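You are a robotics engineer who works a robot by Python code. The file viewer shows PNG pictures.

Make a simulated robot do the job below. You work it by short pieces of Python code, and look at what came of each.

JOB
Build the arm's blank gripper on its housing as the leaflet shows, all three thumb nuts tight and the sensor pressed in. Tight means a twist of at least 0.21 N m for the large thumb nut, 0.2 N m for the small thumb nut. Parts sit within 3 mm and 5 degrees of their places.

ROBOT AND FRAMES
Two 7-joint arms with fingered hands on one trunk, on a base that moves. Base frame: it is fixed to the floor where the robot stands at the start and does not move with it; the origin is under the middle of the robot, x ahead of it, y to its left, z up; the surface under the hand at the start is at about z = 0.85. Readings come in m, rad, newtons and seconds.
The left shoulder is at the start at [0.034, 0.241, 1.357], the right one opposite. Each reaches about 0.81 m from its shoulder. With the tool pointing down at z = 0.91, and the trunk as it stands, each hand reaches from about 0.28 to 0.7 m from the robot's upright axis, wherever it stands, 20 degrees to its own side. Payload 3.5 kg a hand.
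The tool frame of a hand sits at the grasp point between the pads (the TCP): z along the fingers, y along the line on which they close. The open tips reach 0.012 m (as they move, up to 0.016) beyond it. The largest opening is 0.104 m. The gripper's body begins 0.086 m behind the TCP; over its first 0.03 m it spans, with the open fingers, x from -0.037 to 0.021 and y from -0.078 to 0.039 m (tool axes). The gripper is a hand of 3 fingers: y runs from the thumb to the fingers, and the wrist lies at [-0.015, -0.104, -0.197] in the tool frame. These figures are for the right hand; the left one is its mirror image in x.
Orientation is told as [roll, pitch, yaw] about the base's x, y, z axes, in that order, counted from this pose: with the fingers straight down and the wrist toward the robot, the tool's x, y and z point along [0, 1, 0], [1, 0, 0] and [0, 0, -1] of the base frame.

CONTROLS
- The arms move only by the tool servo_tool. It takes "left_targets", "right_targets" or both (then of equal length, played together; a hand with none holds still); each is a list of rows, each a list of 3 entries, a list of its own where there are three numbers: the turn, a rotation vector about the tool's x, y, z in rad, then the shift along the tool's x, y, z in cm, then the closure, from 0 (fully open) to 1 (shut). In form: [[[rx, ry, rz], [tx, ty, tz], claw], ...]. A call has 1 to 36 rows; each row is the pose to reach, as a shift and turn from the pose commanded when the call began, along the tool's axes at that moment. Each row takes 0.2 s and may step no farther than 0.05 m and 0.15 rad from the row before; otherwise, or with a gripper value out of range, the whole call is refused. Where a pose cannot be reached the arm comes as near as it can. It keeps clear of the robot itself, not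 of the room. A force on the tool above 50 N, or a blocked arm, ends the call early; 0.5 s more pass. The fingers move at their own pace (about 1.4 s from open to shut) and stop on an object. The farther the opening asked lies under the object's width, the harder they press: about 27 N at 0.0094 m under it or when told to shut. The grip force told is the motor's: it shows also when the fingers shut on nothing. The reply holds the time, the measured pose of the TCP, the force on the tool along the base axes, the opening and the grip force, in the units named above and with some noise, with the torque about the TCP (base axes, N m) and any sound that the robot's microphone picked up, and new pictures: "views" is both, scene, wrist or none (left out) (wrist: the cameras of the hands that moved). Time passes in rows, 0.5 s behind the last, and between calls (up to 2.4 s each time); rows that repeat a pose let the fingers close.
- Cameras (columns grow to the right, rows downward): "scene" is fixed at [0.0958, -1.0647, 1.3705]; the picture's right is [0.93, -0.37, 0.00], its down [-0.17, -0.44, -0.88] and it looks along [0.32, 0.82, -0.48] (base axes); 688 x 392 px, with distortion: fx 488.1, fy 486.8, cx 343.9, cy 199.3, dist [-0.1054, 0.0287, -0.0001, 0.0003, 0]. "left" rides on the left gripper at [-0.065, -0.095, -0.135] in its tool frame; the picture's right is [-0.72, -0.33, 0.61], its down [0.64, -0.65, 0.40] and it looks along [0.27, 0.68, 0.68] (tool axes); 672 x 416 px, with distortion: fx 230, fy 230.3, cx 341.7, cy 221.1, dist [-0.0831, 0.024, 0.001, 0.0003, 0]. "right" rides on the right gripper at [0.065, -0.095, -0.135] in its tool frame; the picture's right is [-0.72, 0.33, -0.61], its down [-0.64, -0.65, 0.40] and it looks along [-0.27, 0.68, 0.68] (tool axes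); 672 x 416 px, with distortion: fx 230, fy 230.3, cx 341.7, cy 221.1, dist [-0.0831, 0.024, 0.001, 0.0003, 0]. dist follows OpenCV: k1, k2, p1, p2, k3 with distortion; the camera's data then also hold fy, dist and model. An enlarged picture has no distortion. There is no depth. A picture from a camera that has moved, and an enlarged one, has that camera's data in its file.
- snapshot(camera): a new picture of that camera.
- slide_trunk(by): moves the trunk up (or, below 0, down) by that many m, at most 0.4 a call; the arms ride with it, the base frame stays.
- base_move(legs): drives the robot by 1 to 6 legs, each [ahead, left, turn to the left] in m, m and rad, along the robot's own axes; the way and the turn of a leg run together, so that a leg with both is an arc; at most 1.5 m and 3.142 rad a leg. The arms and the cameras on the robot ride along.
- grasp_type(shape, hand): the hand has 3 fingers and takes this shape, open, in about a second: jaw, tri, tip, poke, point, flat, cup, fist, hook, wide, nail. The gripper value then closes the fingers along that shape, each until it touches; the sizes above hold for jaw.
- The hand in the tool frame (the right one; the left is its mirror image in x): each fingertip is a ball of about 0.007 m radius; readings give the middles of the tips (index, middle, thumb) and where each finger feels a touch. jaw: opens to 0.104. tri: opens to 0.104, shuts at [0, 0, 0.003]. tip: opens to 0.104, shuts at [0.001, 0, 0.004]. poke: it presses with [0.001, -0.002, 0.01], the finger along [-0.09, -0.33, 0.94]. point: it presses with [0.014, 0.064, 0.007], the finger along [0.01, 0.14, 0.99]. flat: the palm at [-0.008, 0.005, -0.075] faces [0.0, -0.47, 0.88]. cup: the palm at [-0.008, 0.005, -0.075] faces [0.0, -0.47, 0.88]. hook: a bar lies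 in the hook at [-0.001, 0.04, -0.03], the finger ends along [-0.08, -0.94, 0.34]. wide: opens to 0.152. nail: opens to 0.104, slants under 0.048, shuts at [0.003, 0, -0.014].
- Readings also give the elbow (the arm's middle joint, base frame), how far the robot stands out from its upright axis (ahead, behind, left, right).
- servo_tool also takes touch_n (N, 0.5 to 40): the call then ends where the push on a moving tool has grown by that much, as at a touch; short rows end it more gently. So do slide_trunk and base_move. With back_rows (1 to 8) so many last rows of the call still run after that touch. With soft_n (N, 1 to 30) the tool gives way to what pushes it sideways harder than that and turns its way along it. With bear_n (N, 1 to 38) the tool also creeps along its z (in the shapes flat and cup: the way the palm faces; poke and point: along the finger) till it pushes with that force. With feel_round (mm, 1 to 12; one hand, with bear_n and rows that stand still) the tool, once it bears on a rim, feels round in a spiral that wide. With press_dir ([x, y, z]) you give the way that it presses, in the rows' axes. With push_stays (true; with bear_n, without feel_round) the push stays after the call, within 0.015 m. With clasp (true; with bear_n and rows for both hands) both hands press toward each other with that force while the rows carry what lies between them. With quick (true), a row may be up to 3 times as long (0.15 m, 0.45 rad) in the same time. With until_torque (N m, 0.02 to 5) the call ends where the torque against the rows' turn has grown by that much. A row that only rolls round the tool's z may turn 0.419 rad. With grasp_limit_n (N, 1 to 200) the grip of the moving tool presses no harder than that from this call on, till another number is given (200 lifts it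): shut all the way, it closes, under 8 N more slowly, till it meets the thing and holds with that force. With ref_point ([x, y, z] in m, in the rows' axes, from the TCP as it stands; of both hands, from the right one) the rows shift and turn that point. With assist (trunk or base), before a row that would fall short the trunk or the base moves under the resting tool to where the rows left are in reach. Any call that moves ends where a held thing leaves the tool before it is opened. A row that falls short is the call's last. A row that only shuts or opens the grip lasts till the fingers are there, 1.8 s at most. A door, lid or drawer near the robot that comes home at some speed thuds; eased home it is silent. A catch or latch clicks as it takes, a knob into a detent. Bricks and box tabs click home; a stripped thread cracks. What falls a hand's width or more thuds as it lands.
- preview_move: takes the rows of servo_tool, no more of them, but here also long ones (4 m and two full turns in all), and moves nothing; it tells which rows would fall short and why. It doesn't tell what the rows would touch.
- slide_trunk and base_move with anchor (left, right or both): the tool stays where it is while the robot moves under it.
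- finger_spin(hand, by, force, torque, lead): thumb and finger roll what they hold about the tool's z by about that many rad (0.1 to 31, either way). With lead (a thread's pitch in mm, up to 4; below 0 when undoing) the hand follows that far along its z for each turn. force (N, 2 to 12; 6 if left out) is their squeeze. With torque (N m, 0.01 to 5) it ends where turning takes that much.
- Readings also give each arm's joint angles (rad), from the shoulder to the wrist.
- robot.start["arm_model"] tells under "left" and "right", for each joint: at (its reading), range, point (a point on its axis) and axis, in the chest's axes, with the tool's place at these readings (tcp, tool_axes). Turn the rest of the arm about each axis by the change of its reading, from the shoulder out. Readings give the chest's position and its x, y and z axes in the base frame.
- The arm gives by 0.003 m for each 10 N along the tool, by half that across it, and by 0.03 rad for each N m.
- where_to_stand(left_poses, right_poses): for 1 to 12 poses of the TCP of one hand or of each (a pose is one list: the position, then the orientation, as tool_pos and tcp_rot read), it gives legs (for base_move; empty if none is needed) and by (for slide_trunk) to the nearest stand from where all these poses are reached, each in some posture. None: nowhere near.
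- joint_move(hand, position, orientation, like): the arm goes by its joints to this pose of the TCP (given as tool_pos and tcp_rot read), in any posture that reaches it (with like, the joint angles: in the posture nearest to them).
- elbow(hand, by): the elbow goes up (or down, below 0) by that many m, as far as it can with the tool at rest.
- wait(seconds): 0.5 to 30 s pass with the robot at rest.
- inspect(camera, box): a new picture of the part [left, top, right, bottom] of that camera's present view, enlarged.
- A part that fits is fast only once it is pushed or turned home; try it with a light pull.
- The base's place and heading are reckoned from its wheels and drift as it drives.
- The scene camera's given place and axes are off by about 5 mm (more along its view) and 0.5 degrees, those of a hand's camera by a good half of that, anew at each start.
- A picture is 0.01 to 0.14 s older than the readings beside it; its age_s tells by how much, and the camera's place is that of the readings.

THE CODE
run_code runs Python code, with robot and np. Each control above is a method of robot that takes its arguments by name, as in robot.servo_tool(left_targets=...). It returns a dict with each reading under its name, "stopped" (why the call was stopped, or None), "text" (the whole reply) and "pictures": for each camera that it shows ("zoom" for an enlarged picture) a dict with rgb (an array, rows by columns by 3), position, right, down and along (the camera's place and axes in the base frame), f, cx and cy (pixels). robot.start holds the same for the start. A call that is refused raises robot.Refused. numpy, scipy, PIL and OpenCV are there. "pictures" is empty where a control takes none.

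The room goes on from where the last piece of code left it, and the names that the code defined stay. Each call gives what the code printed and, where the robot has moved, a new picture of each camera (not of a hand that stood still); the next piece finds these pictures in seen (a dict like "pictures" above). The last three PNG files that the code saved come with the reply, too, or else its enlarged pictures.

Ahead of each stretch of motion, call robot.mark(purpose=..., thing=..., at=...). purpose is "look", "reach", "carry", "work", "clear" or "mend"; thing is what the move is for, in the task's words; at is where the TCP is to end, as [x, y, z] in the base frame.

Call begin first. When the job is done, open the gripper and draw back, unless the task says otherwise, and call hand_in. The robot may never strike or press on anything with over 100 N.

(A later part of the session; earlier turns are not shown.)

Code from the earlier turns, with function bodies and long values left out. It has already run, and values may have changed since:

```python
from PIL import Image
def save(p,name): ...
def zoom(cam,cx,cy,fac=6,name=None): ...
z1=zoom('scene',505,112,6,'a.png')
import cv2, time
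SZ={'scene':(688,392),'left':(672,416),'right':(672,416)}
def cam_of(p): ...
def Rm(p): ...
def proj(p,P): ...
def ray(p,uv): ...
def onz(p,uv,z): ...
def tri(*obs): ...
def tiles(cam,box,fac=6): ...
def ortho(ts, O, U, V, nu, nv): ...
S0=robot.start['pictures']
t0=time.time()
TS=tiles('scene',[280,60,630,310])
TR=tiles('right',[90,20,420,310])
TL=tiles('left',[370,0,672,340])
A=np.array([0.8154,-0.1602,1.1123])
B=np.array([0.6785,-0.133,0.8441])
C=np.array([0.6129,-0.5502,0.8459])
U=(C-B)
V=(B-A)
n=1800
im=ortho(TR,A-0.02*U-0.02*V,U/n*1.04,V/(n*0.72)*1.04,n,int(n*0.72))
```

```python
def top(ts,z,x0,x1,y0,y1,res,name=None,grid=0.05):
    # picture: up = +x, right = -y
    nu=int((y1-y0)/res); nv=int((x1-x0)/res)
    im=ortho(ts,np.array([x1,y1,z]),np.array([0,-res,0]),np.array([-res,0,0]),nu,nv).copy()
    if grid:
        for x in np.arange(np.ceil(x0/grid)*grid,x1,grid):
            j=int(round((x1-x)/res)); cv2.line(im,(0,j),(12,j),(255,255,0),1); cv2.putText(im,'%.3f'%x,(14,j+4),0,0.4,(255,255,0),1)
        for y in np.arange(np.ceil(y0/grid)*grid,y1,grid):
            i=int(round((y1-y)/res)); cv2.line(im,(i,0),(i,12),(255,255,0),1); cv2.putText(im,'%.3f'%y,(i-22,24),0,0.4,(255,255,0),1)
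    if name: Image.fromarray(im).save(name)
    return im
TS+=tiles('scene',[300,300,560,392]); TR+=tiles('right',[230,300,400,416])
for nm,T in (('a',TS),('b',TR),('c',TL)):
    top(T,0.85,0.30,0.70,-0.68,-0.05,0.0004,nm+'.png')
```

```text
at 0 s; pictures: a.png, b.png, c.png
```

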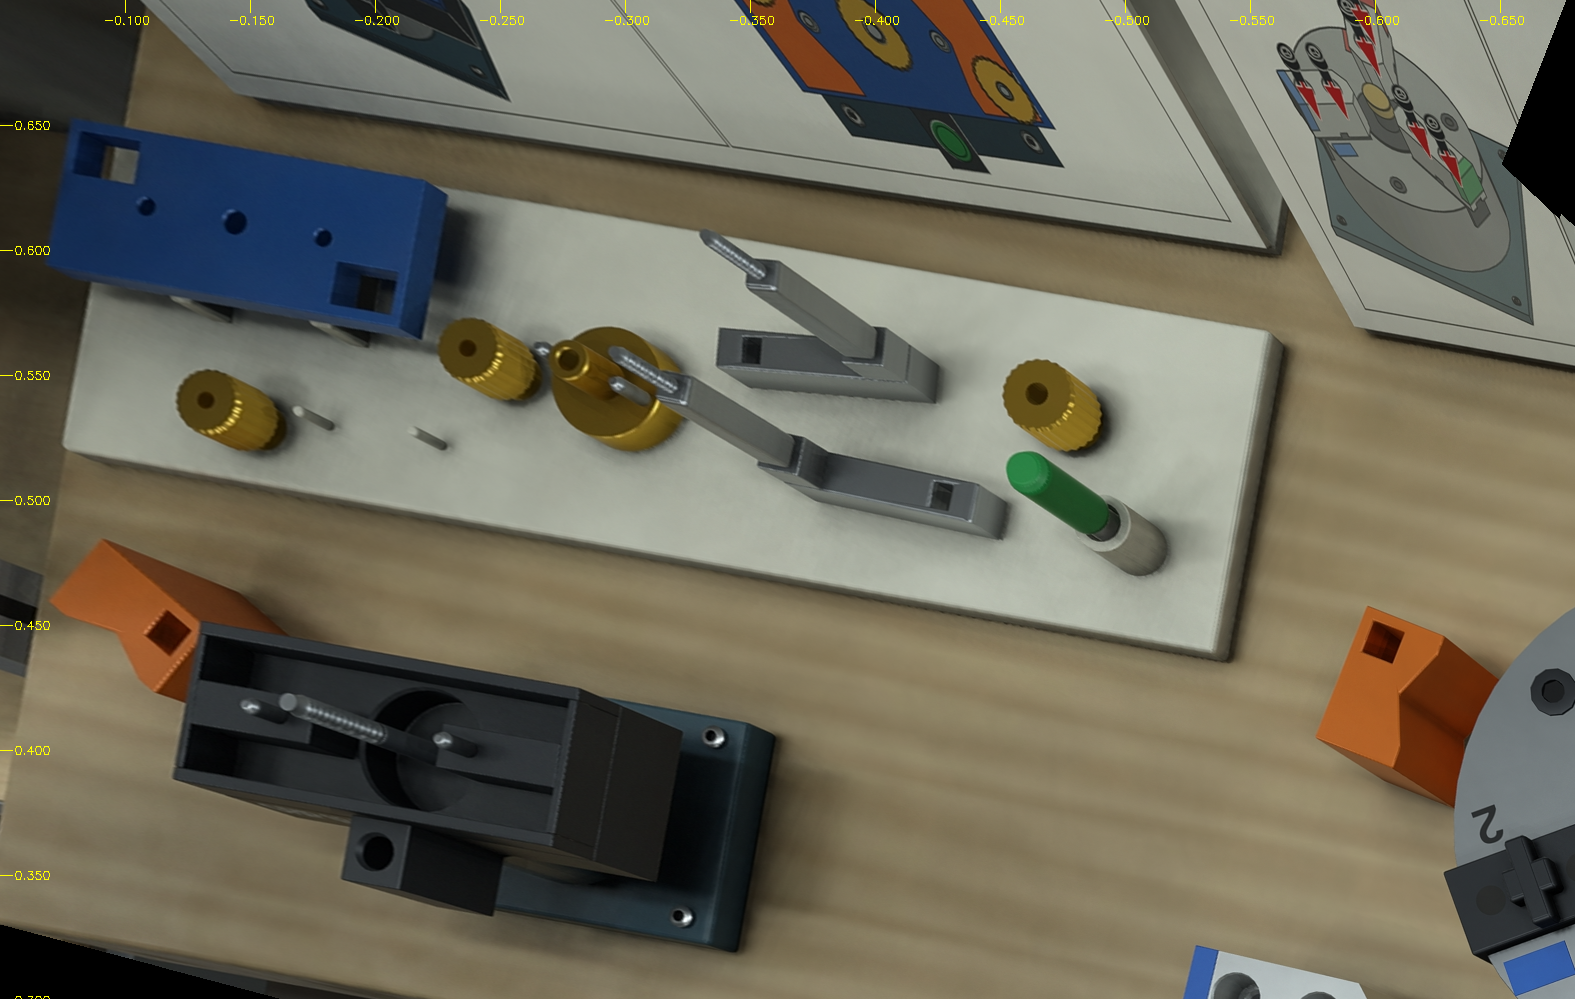

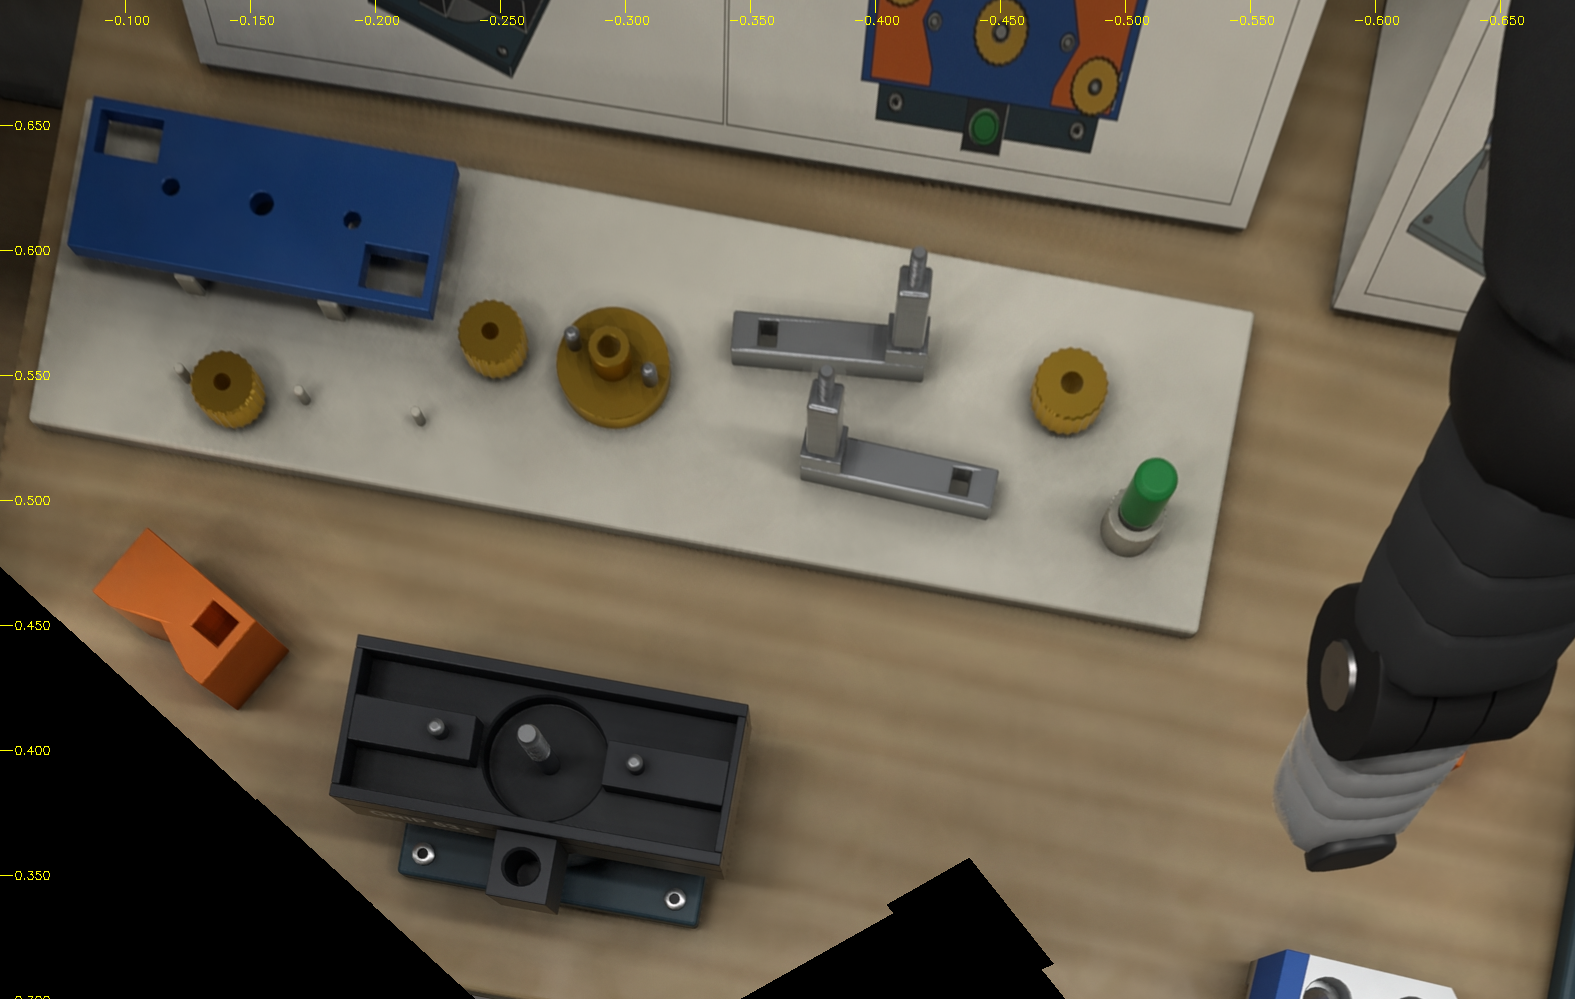

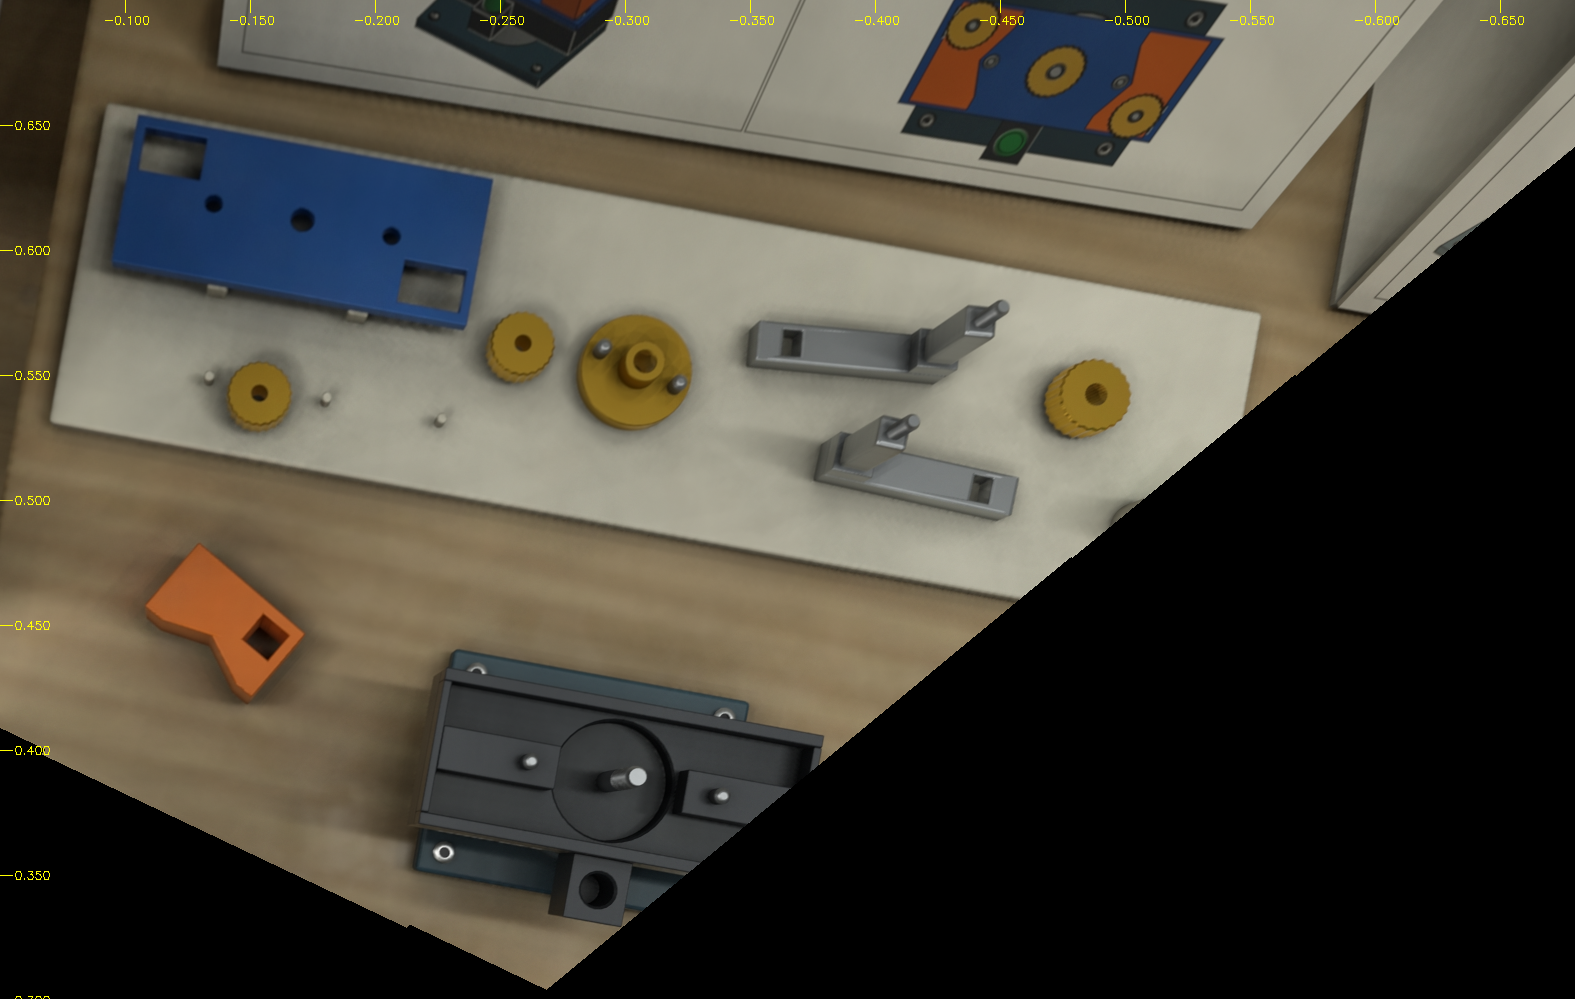

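```python
from scipy.spatial.transform import Rotation as Rot
from scipy.optimize import least_squares
# camera corrections: rotvec (camera frame), shift (camera frame)
CORR={'scene':np.zeros(6),'left':np.zeros(6),'right':np.zeros(6)}
def tag(ts,cam,vid):
    for p in ts: p['cam']=cam; p['vid']=vid
    return ts
tag(TS,'scene','S0');tag(TR,'right','R0');tag(TL,'left','L0')
for T in (TS,TR,TL):
    P=np.array([p['position'] for p in T]); Aa=np.array([p['along'] for p in T]); print(P.mean(0),P.std(0),Aa.std(0))
def nom(ts):
    pos=np.mean([p['position'] for p in ts],0); R=np.mean([Rm(p) for p in ts],0); u,s,vt=np.linalg.svd(R); return pos,u@vt
VIEWS={'S0':('scene',)+nom(TS),'R0':('right',)+nom(TR),'L0':('left',)+nom(TL)}
def vpose(vid,corr=None):
    cam,pos,R=VIEWS[vid]; c=(corr or CORR)[cam]
    return pos+R.T@c[3:6], Rot.from_rotvec(c[:3]).as_matrix()@R
def fix(ts,corr=None):
    out=[]
    for p in ts:
        pos,R=vpose(p['vid'],corr); q=dict(p); q['position']=pos;q['right'],q['down'],q['along']=R; out.append(q)
    return out
def norm_of(vid,P,corr=None):
    pos,R=vpose(vid,corr); c=(np.atleast_2d(P)-pos)@R.T; return c[:,:2]/c[:,2:]
def gray(im):
    g=cv2.cvtColor(im,cv2.COLOR_RGB2GRAY).astype(np.float32); return g
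def match(ref,im,pts,half=24,srch=45,minc=0.85):
    out=[]
    a=cv2.GaussianBlur(gray(ref),(0,0),1.2); b=cv2.GaussianBlur(gray(im),(0,0),1.2)
    valid=(im.sum(2)>0)
    for k,(x,y) in enumerate(pts):
        x=int(x);y=int(y)
        if x<half or y<half or x>=a.shape[1]-half or y>=a.shape[0]-half: continue
        x0=max(x-half-srch,0);y0=max(y-half-srch,0)
        w=b[y0:y+half+srch+1,x0:x+half+srch+1]; t=a[y-half:y+half+1,x-half:x+half+1]
        if w.shape[0]<t.shape[0]+3 or w.shape[1]<t.shape[1]+3: continue
        c=cv2.matchTemplate(w,t,cv2.TM_CCOEFF_NORMED); j,i=np.unravel_index(c.argmax(),c.shape)
        if c[j,i]<minc or j==0 or i==0 or j==c.shape[0]-1 or i==c.shape[1]-1: continue
        dx=0.5*(c[j,i-1]-c[j,i+1])/(c[j,i-1]-2*c[j,i]+c[j,i+1]); dy=0.5*(c[j-1,i]-c[j+1,i])/(c[j-1,i]-2*c[j,i]+c[j+1,i])
        X=x0+i+dx+half;Y=y0+j+dy+half
        if not valid[int(Y)-half:int(Y)+half,int(X)-half:int(X)+half].all(): continue
        out.append((k,X,Y,c[j,i]))
    return out
LO=A-0.02*U-0.02*V; LU=U/n*1.04; LV=V/(n*0.72)*1.04; LN=(n,int(n*0.72))
Lref=ortho(fix(TS),LO,LU,LV,*LN)
pts=cv2.goodFeaturesToTrack(gray(Lref),200,0.03,45,blockSize=15)[:,0].round()
pts=np.array([p for p in pts if 90<p[0]<1720 and 60<p[1]<1265])
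OBS={} # name -> {vid: normalised xy}
for k,(x,y) in enumerate(pts): OBS['L%d'%k]={'S0':norm_of('S0',LO+x*LU+y*LV)[0]}
for vid,T in (('R0',TR),('L0',TL)):
    im=ortho(fix(T),LO,LU,LV,*LN); m=match(Lref,im,pts); print(vid,len(pts),len(m))
    for k,X,Y,c in m: OBS['L%d'%k][vid]=norm_of(vid,LO+X*LU+Y*LV)[0]
def addtop(name,vid,px,z=0.85,x1=0.70,y1=-0.05,res=0.0004):
    OBS.setdefault(name,{})[vid]=norm_of(vid,np.array([x1-px[1]*res,y1-px[0]*res,z]))[0]
man={'cov_c':((234,222),(261,203),(302,220)),'cov_l':((145.5,206),(171,186.5),(213.5,203.5)),'cov_r':((322.5,237.5),(352,219.5),(391.5,236)),
'nutA':((205.5,400),(222,381.5),(259.5,393)),'nutB':((467,348),(490,330.5),(523,343)),'nutL':((1037,394),(1071.5,382.5),(1096,394)),
'camhub':((568.5,359),(608.5,346),(645,361)),'stud':((288,703),(526,733),(638,776.5)),'sock':((377,852),(521,866),(598,889)),
'jawA_c1':((104,540),(149,529),(199,544)),'jawA_h':((167,632),(214.5,624),(265.5,637)),
'h_fl':((201,621),(358,635),(444,668)),'h_nl':((173,768),(331,786),(419,814))}
for k,v in man.items():
    for vid,px in zip(('S0','R0','L0'),v): addtop(k,vid,px)
def triv(o,corr=None):
    A_=np.zeros((3,3));b=np.zeros(3)
    for vid,xy in o.items():
        pos,R=vpose(vid,corr); d=R.T@np.array([xy[0],xy[1],1.]); d/=np.linalg.norm(d); M=np.eye(3)-np.outer(d,d); A_+=M;b+=M@pos
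    return np.linalg.solve(A_,b)
def BA(verbose=True):
    names=[k for k,o in OBS.items() if len(o)>=2]
    def res(x):
        corr={'scene':x[:6],'left':x[6:12],'right':x[12:18]}
        vp={v:vpose(v,corr) for v in VIEWS}
        r=[];PP={}
        for k in names:
            A_=np.zeros((3,3));b=np.zeros(3);rs=[]
            for vid,xy in OBS[k].items():
                pos,R=vp[vid]; d=R.T@np.array([xy[0],xy[1],1.]); d/=np.linalg.norm(d); M=np.eye(3)-np.outer(d,d); A_+=M;b+=M@pos; rs.append((pos,M))
            X=np.linalg.solve(A_,b);PP[k]=X
            for pos,M in rs: r.append(M@(X-pos)/(0.0004 if k[0]=='L' else 0.0003))
        r=list(np.concatenate(r))
        r+=[(PP['cov_l'][2]-PP['cov_r'][2])/0.0003,(PP['nutA'][2]-PP['nutB'][2])/0.0003,(PP['h_fl'][2]-PP['h_nl'][2])/0.0004]
        r+=list(x[:3]/0.006)+list(x[3:6]/0.004)+list(x[6:9]/0.0035)+list(x[9:12]/0.002)+list(x[12:15]/0.0035)+list(x[15:18]/0.002)
        res.PP=PP
        return np.array(r)
    x0=np.concatenate([CORR['scene'],CORR['left'],CORR['right']])
    s=least_squares(res,x0,loss='soft_l1',x_scale=0.003)
    CORR['scene'],CORR['left'],CORR['right']=s.x[:6],s.x[6:12],s.x[12:18]
    r=res(s.x); print('rms',np.sqrt(np.mean(r**2)),'med',np.median(abs(r)))
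    for c in CORR: print(c,np.round(np.degrees(CORR[c][:3]),3),np.round(CORR[c][3:]*1000,2))
    return res.PP
PP=BA()
for k in man: print(k,PP[k].round(4))
```

```text
[ 0.0958 -1.0647  1.3705] [5.55111512e-17 6.66133815e-16 0.00000000e+00] [1.11022302e-16 3.33066907e-16 1.11022302e-16]
[ 0.2567 -0.373   1.3238] [1.11022302e-16 5.55111512e-17 6.66133815e-16] [2.22044605e-16 5.55111512e-17 3.33066907e-16]
[ 0.3588 -0.1198  1.4239] [2.22044605e-16 1.38777878e-17 0.00000000e+00] [1.11022302e-16 5.55111512e-17 3.33066907e-16]
R0 190 174
L0 190 181
rms 0.15707330356321342 med 0.046345232590048226
scene [-0.418 -0.082 -0.149] [4.34 0.97 8.37]
left [-0.071 -0.072  0.046] [-1.76  1.12 -2.67]
right [ 0.157 -0.182  0.052] [0.71 1.28 1.6 ]
cov_c [ 0.6022 -0.1691  0.8708]
cov_l [ 0.6085 -0.1349  0.871 ]
cov_r [ 0.5959 -0.2037  0.8709]
nutA [ 0.536  -0.1527  0.868 ]
nutB [ 0.5555 -0.2554  0.868 ]
nutL [ 0.5354 -0.4784  0.8683]
camhub [ 0.547  -0.3015  0.8721]
stud [ 0.3836 -0.2819  0.9232]
sock [ 0.3436 -0.2746  0.9004]
jawA_c1 [ 0.4755 -0.1291  0.8764]
jawA_h [ 0.4396 -0.1543  0.8771]
h_fl [ 0.4244 -0.2179  0.9044]
h_nl [ 0.3712 -0.2085  0.905 ]
at 0 s; pictures: none, as the robot has not moved
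```

```python
def loc(ts,c,yaw,z,hw,hh,res,grid=0.01,label=''):
    # local view centred at c (x,y); picture up = direction yaw ; right = yaw-90deg. coordinates: a=right (mm), b=up (mm)
    up=np.array([np.cos(yaw),np.sin(yaw),0]); rt=np.array([np.sin(yaw),-np.cos(yaw),0])
    nu=int(round(2*hw/res))+1;nv=int(round(2*hh/res))+1
    im=ortho(fix(ts),np.array([c[0],c[1],z])-rt*hw+up*hh,rt*res,-up*res,nu,nv)
    im=(255*(im/255.)**0.7).astype(np.uint8).copy()
    if grid:
        for a in np.arange(-np.floor(hw/grid+1e-6),np.floor(hw/grid+1e-6)+1):
            for b in np.arange(-np.floor(hh/grid+1e-6),np.floor(hh/grid+1e-6)+1):
                i=int(round((a*grid+hw)/res));j=int(round((hh-b*grid)/res))
                cv2.drawMarker(im,(i,j),(255,0,0) if a==0 and b==0 else (0,255,255),cv2.MARKER_CROSS,9 if a==0 and b==0 else 4,1)
    cv2.putText(im,label+' z=%.4f'%z,(4,14),0,0.5,(255,255,0),1)
    return im
def sv(name,ims,ax=1): Image.fromarray(np.concatenate(ims,ax)).save(name)
d=PP['h_fl']-PP['h_nl']; HY=np.arctan2(d[1],d[0]); print(np.degrees(HY))
HC=PP['stud'][:2].copy()
sv('a.png',[loc(T,HC,HY,0.9047,0.08,0.055,0.0001*1.25,label=l) for T,l in ((TR,'R'),(TS,'S'))],0)
sv('b.png',[loc(T,PP['camhub'],0,0.8721,0.04,0.04,0.000125,label=l) for T,l in ((TR,'R'),(TL,'L'),(TS,'S'))],1)
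zz=zoom('scene',410,222,6,'c.png')
```

```text
-9.928237438164786
at 0 s; pictures: a.png, b.png, c.png
```

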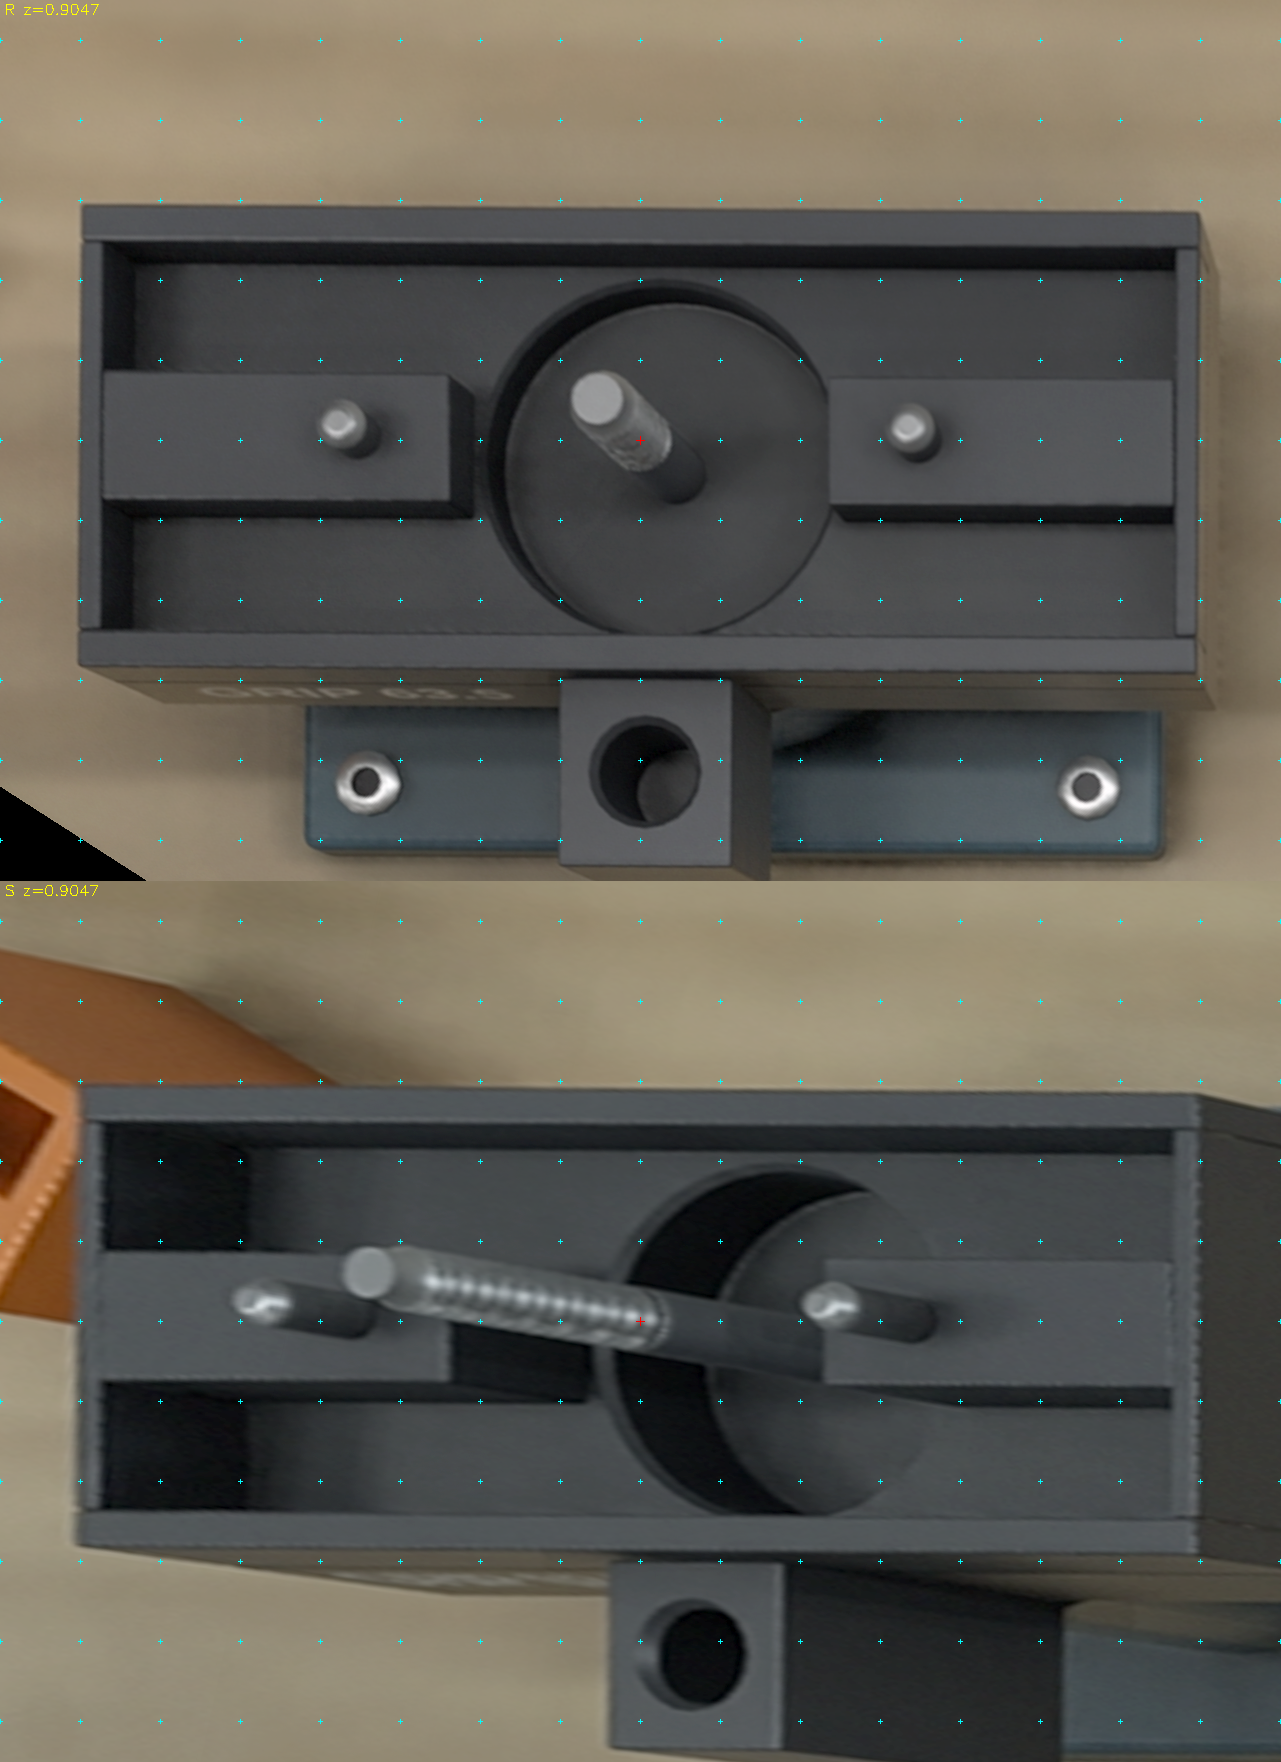

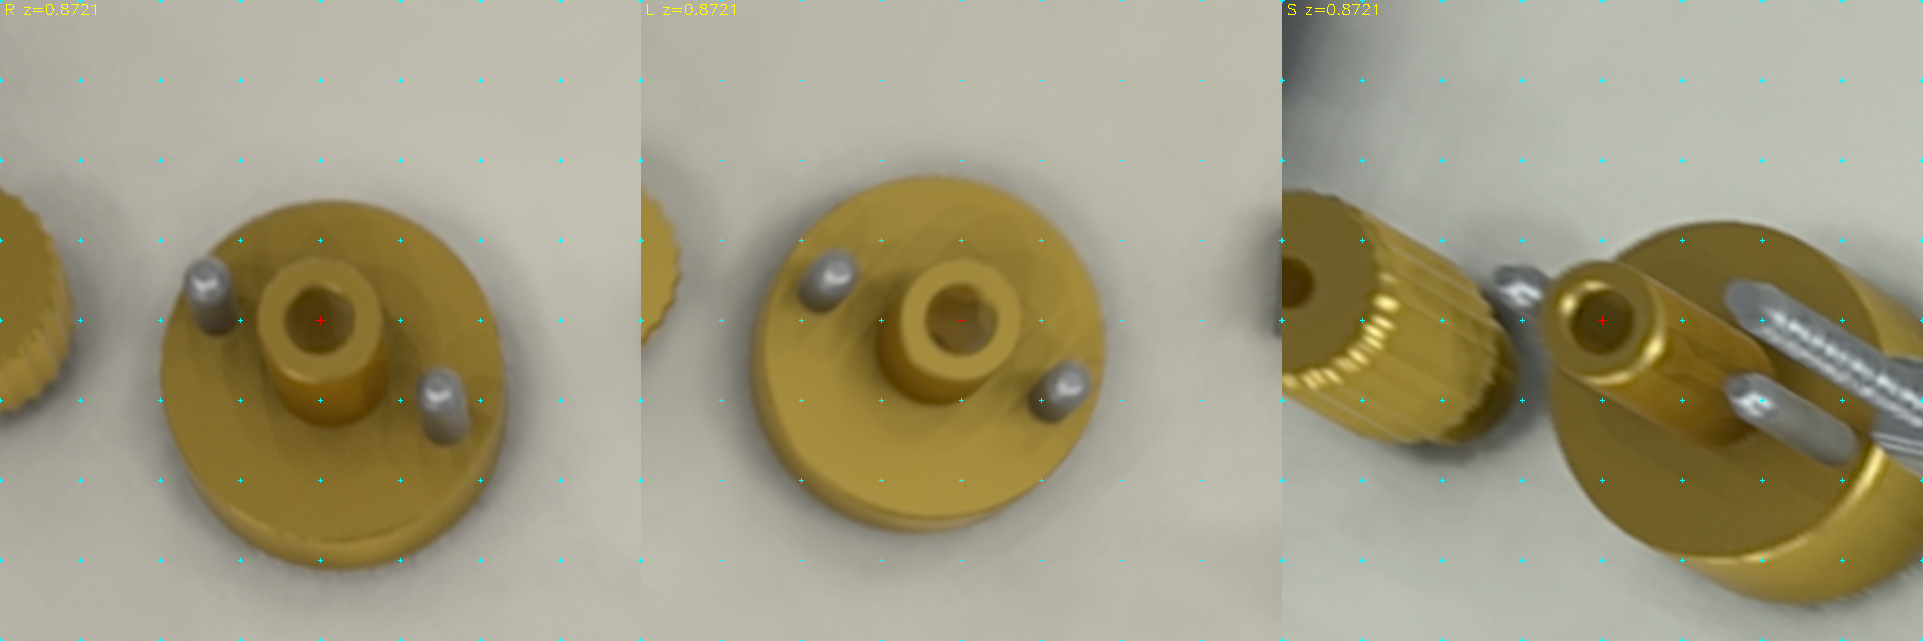

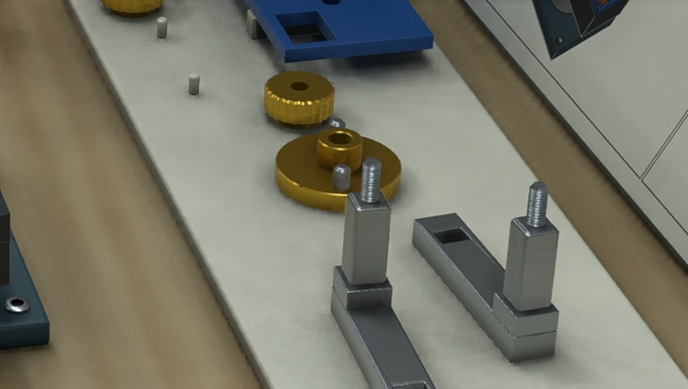

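```python
def lp(c,yaw,z,hw,hh,res,px):
    up=np.array([np.cos(yaw),np.sin(yaw),0]); rt=np.array([np.sin(yaw),-np.cos(yaw),0])
    return np.array([c[0],c[1],z])+rt*(px[0]*res-hw)+up*(hh-px[1]*res)
def t3(**kw):
    o={v:norm_of(v,P)[0] for v,P in kw.items()}; X=triv(o); e=[]
    for v,xy in o.items():
        pos,R=vpose(v); e.append(np.linalg.norm(norm_of(v,X)[0]-xy)*np.linalg.norm(X-pos)*1000)
    return X.round(4),np.round(e,2)
f=lambda px: lp(PP['camhub'],0,0.8721,0.04,0.04,0.000125,px)
print('disc',t3(R0=f((333,371)),L0=f((935-641,347)),S0=f((1718-1282,388))))
print('pinR top',t3(R0=f((440,390)),L0=f((1068-641,384)),S0=f((1748-1282,396))))
print('pinL top',t3(R0=f((207,281)),L0=f((835-641,274)),S0=f((1515-1282,287))))
g=lambda px: lp(HC,HY,0.9047,0.08,0.055,0.000125,px)
print('recess floor',t3(R0=g((677,474)),S0=g((875,1359-881))))
print('chan floor corner',t3(R0=g((135,264)),S0=g((250,1148-881))))
print('rib corner',t3(R0=g((448,375)),S0=g((450,1253-881))), t3(R0=g((829,378)),S0=g((826,1260-881))))
print('dowel tops',t3(R0=g((340,422)),S0=g((256,1300-881))), t3(R0=g((908,427)),S0=g((826,1304-881))))
print('corners',t3(R0=g((82,205)),S0=g((81,1086-881))),t3(R0=g((1199,213)),S0=g((1200,1094-881))),t3(R0=g((78,665)),S0=g((75,1545-881))),t3(R0=g((1196,672)),S0=g((1197,1552-881))))
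cS=(0.532,-0.40)
sv('a.png',[loc(T,cS,0,0.859,0.06,0.05,0.00014,label=l) for T,l in ((TR,'R'),(TL,'L'))],1)
sv('b.png',[loc(T,cS,0,0.859,0.11,0.07,0.00014,label=l) for T,l in ((TS,'S'),)],1)
zz=zoom('scene',432,268,6,'c.png')
```

```text
disc (array([ 0.5469, -0.3015,  0.8624]), array([0.17, 0.12, 0.15]))
pinR top (array([ 0.5399, -0.3159,  0.8695]), array([0.26, 0.26, 0.11]))
pinL top (array([ 0.5536, -0.2866,  0.8695]), array([0.25, 0.25, 0.14]))
recess floor (array([ 0.3838, -0.282 ,  0.8875]), array([0.28, 0.18]))
chan floor corner (array([ 0.4199, -0.2199,  0.8948]), array([0.05, 0.03]))
rib corner (array([ 0.396 , -0.2596,  0.9045]), array([0.29, 0.19])) (array([ 0.387 , -0.3065,  0.905 ]), array([0.1 , 0.07]))
dowel tops (array([ 0.39  , -0.2475,  0.9116]), array([0.02, 0.01])) (array([ 0.3775, -0.3161,  0.9114]), array([0.11, 0.08]))
corners (array([ 0.4245, -0.2183,  0.9048]), array([0., 0.])) (array([ 0.3995, -0.3556,  0.9046]), array([0., 0.])) (array([ 0.368 , -0.2079,  0.9049]), array([0.11, 0.05])) (array([ 0.3431, -0.3453,  0.9046]), array([0.1 , 0.06]))
at 0 s; pictures: a.png, b.png, c.png
```

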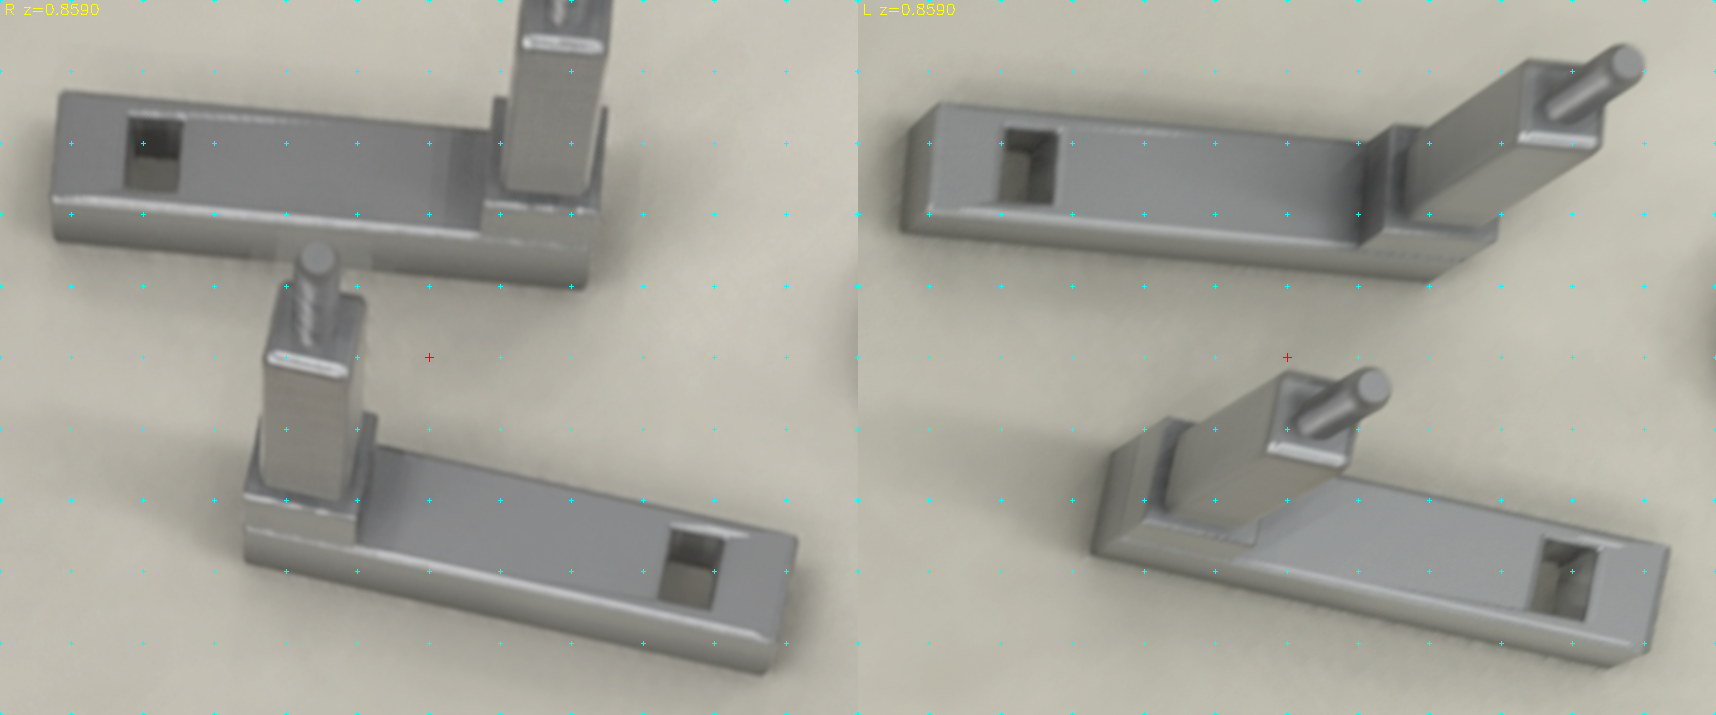

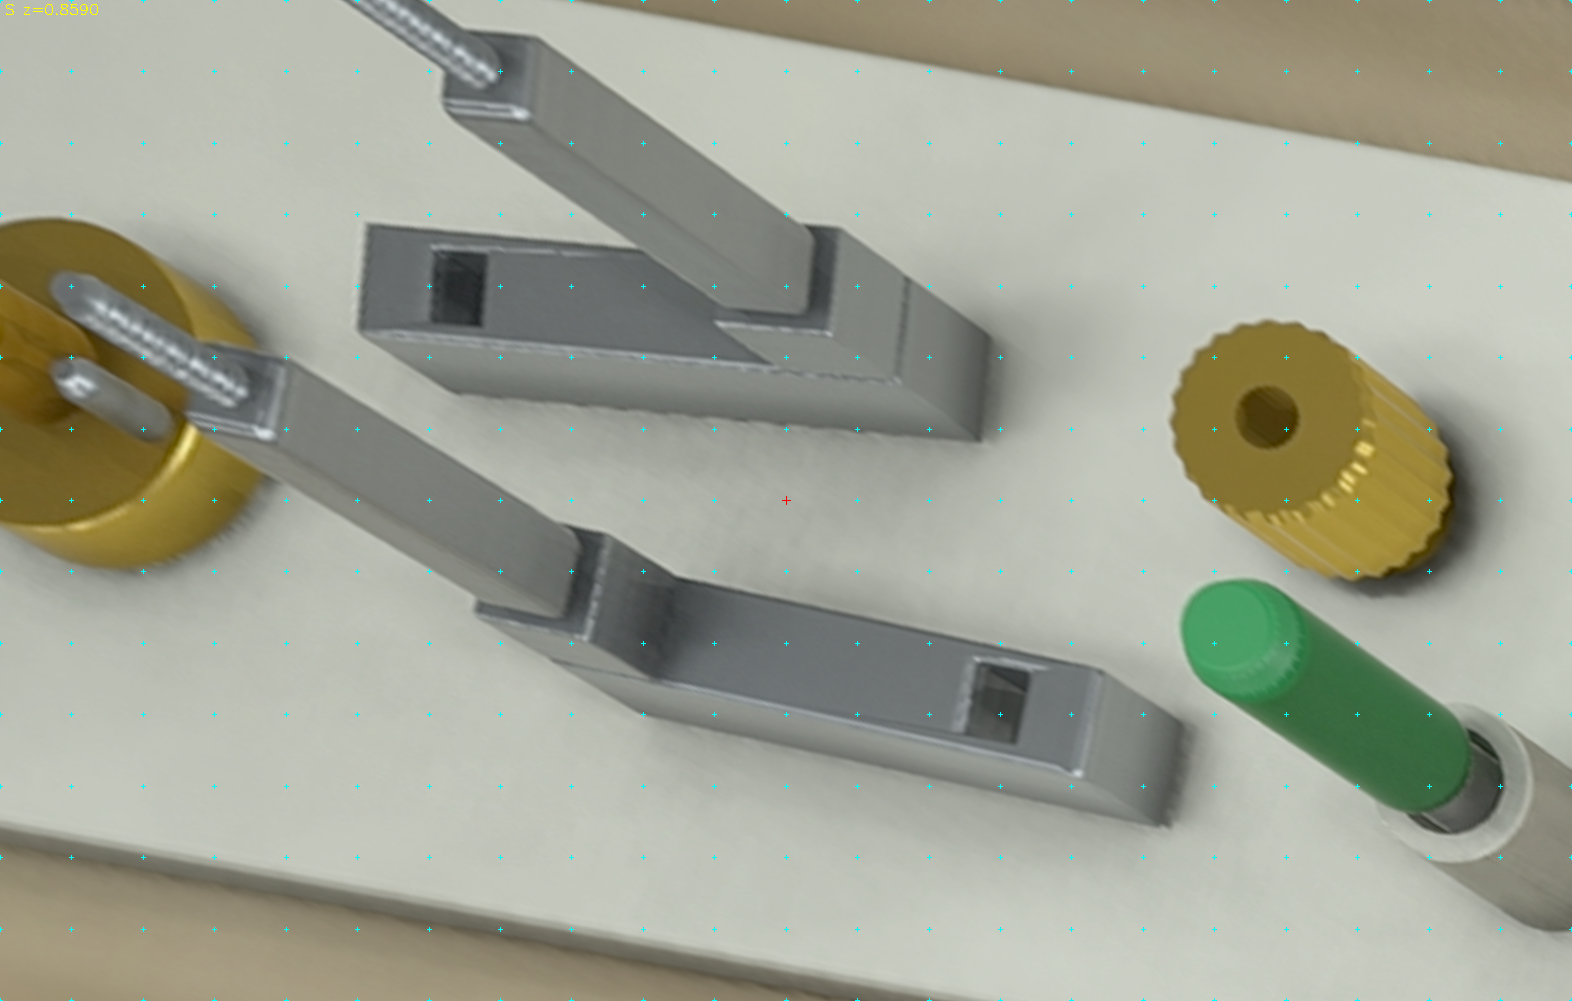

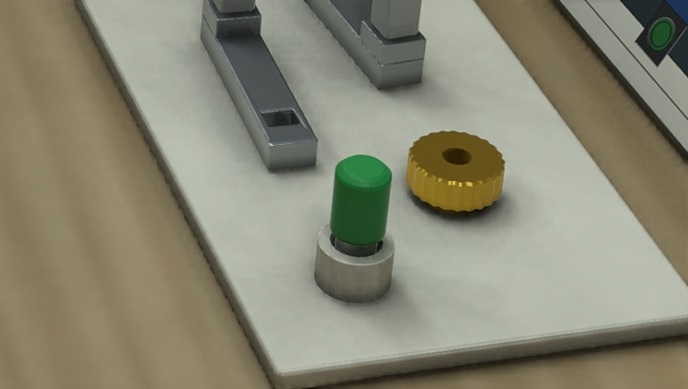

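```python
a=lambda px: lp(cS,0,0.859,0.06,0.05,0.00014,px); b=lambda px: lp(cS,0,0.859,0.11,0.07,0.00014,px)
L=lambda px:a((px[0]-858,px[1]))
print('S1 slot',t3(R0=a((154,153)),L0=L((1030,166)),S0=b((458,287))))
print('S1 endcorner far',t3(R0=a((61,91)),L0=L((940,102)),S0=b((367,223))))
print('S1 endcorner near',t3(R0=a((52,198)),L0=L((930,208)),S0=b((360,331))))
print('S1 bottom near',t3(R0=a((55,241)),L0=L((900,232)),S0=b((455,392))))
print('S1 bottom near R',t3(R0=a((587,289)),L0=L((1432,282)),S0=b((982,441))))
print('S1 shoulder near L',t3(R0=a((485,200)),L0=L((1385,228)),S0=b((715,322))))
print('S1 shoulder near R',t3(R0=a((601,210)),L0=L((1497,237)),S0=b((832,334))))
print('S1 post near L',t3(R0=a((519,42)),L0=L((1518,138)),S0=b((443,105))))
print('S1 post near R',t3(R0=a((605,49)),L0=L((1601,146)),S0=b((529,116))))
print('S2 slot',t3(R0=a((691,567)),L0=L((1566,579)),S0=b((996,701))))
print('S2 stud',t3(R0=a((317,258)),L0=L((1372,385)),S0=b((68,288))))
print('S2 post near L',t3(R0=a((264,358)),L0=L((1266,448)),S0=b((187,419))))
print('S2 post near R',t3(R0=a((348,375)),L0=L((1347,465)),S0=b((272,439))))
print('S2 end far',t3(R0=a((799,537)),L0=L((1671,547)),S0=b((1103,670))))
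print('S2 end near',t3(R0=a((777,640)),L0=L((1649,650)),S0=b((1082,775))))
T0=lambda px:np.array([0.70-px[1]*0.0004,-0.05-px[0]*0.0004,0.85])
def t3raw(**kw):
    Z={k:np.zeros(6) for k in CORR}
    o={v:norm_of(v,T0(P),Z)[0] for v,P in kw.items()}; return triv(o).round(4)
print('S1 stud',t3raw(S0=(706,236),R0=(919,253),L0=(1002,306)))
print('sensor top',t3raw(S0=(1024,468),R0=(1157,478)))
print('jawA bottom',t3raw(R0=(238,709),L0=(250,703)))
print('mat corner',t3raw(S0=(1270,332),R0=(1253,312),L0=(1260,314)),t3raw(S0=(64,443),R0=(30,418),L0=(51,421)))
# orientation helpers
R0m=np.array([[0,1,0],[1,0,0],[0,0,-1.]]).T
def Rof(rpy): return Rot.from_euler('xyz',rpy).as_matrix()@R0m
def rpy_of(R): return Rot.from_matrix(R@R0m.T).as_euler('xyz')
for nm,pos,yaws in [('cam',(0.547,-0.3015,0.868),(-25,155)),('house',(0.3837,-0.282,0.90),(-130,-100,-70,-40,-10,20,50,80,110,140,170)),('cover',(0.602,-0.169,0.868),(-10,)),('nutL',(0.535,-0.478,0.865),(-40,-10,20,60)),('jawB',(0.41,-0.63,0.865),(-110,-20,70)),('jawA',(0.45,-0.14,0.865),(-40,50,140))]:
    for y in yaws:
        r=robot.where_to_stand(right_poses=[list(pos)+[0,0,float(np.radians(y))]]); print(nm,y,r['text'][:150].replace('\n',' | '))
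```

```text
S1 slot (array([ 0.5569, -0.3617,  0.8645]), array([0.1 , 0.11, 0.03]))
S1 endcorner far (array([ 0.5657, -0.3491,  0.8645]), array([0.26, 0.27, 0.1 ]))
S1 endcorner near (array([ 0.551 , -0.3478,  0.8643]), array([0.22, 0.25, 0.06]))
S1 bottom near (array([ 0.551 , -0.3475,  0.8546]), array([0.11, 0.14, 0.05]))
S1 bottom near R (array([ 0.5438, -0.4225,  0.855 ]), array([0.15, 0.08, 0.12]))
S1 shoulder near L (array([ 0.5456, -0.407 ,  0.8719]), array([0.13, 0.14, 0.2 ]))
S1 shoulder near R (array([ 0.5444, -0.4226,  0.8716]), array([0.25, 0.38, 0.34]))
S1 post near L (array([ 0.5478, -0.4095,  0.9002]), array([0.2 , 0.34, 0.12]))
S1 post near R (array([ 0.5468, -0.4203,  0.9001]), array([0.19, 0.2 , 0.16]))
S2 slot (array([ 0.4997, -0.4361,  0.8644]), array([0.13, 0.21, 0.05]))
S2 stud (array([ 0.5112, -0.3832,  0.9147]), array([0.07, 0.16, 0.06]))
S2 post near L (array([ 0.5074, -0.3768,  0.9003]), array([0.04, 0.07, 0.02]))
S2 post near R (array([ 0.5052, -0.3874,  0.9001]), array([0.14, 0.16, 0.2 ]))
S2 end far (array([ 0.504 , -0.4509,  0.8642]), array([0.15, 0.32, 0.06]))
S2 end near (array([ 0.4897, -0.4478,  0.8642]), array([0.18, 0.35, 0.17]))
S1 stud [ 0.552  -0.4152  0.9143]
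sensor top [ 0.4856 -0.5036  0.8938]
jawA bottom [ 0.4171 -0.1499  0.8495]
mat corner [ 0.5725 -0.554   0.8531] [ 0.5302 -0.0706  0.8542]
cam -25 legs: [] | by: -0.1
cam 155 legs: [[0.075, 0.0, 0.0]] | by: -0.3
house -130 legs: [] | by: -0.1
house -100 legs: [] | by: 0.0
house -70 legs: [] | by: 0.0
house -40 legs: [] | by: 0.0
house -10 legs: [] | by: 0.0
house 20 legs: [] | by: 0.0
house 50 legs: [] | by: 0.0
house 80 legs: [] | by: 0.0
house 110 legs: [] | by: -0.1
house 140 legs: [] | by: -0.1
house 170 legs: [] | by: -0.1
cover -10 legs: [] | by: -0.2
nutL -40 legs: [] | by: -0.2
nutL -10 legs: [] | by: -0.2
nutL 20 legs: [[0.075, 0.0, 0.0]] | by: -0.1
nutL 60 legs: [[0.075, -0.075, 0.0]] | by: -0.2
jawB -110 legs: [] | by: -0.2
jawB -20 legs: [] | by: -0.2
jawB 70 legs: [[0.075, -0.075, 0.0]] | by: -0.3
jawA -40 legs: [] | by: 0.0
jawA 50 legs: [] | by: 0.0
jawA 140 legs: [[0.075, 0.0, 0.0]] | by: -0.1
at 0 s; pictures: scene
```

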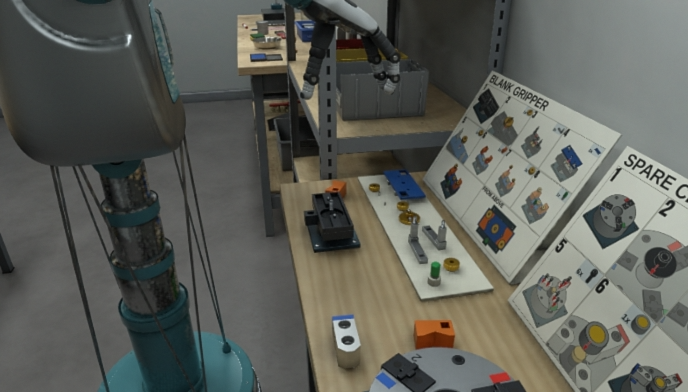

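```python
import pprint
pprint.pprint(robot.start['arm_model']['right'],width=200)
sp=zoom('scene',350,130,2.5,'a.png'); rp=zoom('right',120,80,2.5,'b.png'); lp_=zoom('left',340,250,1.5,'c.png')
```

```text
{'at': [-0.01134, 2.55743, -0.6346, 2.24659, 1.0828, 0.04381, 1.22592],
 'axis': [[0.0, -1.0, 0.0], [-0.9999, 0.0, 0.0113], [0.0094, -0.5514, 0.8342], [0.5978, 0.6718, 0.4374], [0.6196, -0.0409, -0.7839], [0.7296, -0.3382, 0.5943], [0.6317, 0.0004, -0.7752]],
 'point': [[0.02, -0.1735, 0.0], [0.02, -0.2405, 0.0], [0.0208, -0.2904, 0.0755], [0.0459, -0.421, 0.2419], [0.1157, -0.4459, 0.1848], [0.233, -0.4537, 0.0364], [0.2677, -0.4537, -0.0063]],
 'range': [[-1.15192, 2.96706], [-0.40143, 2.56563], [-2.56563, 2.56563], [0.03491, 2.51327], [-2.86234, 2.86234], [-2.00713, 2.00713], [-3.00197, 3.00197]],
 'slides': [False, False, False, False, False, False, False],
 'tcp': [0.3448, -0.4385, -0.1568],
 'tool_axes': [[-0.0001, 1.0, 0.0003], [0.9993, 0.0001, 0.0379], [0.0379, 0.0003, -0.9993]]}
at 0 s; pictures: a.png, b.png, c.png
```

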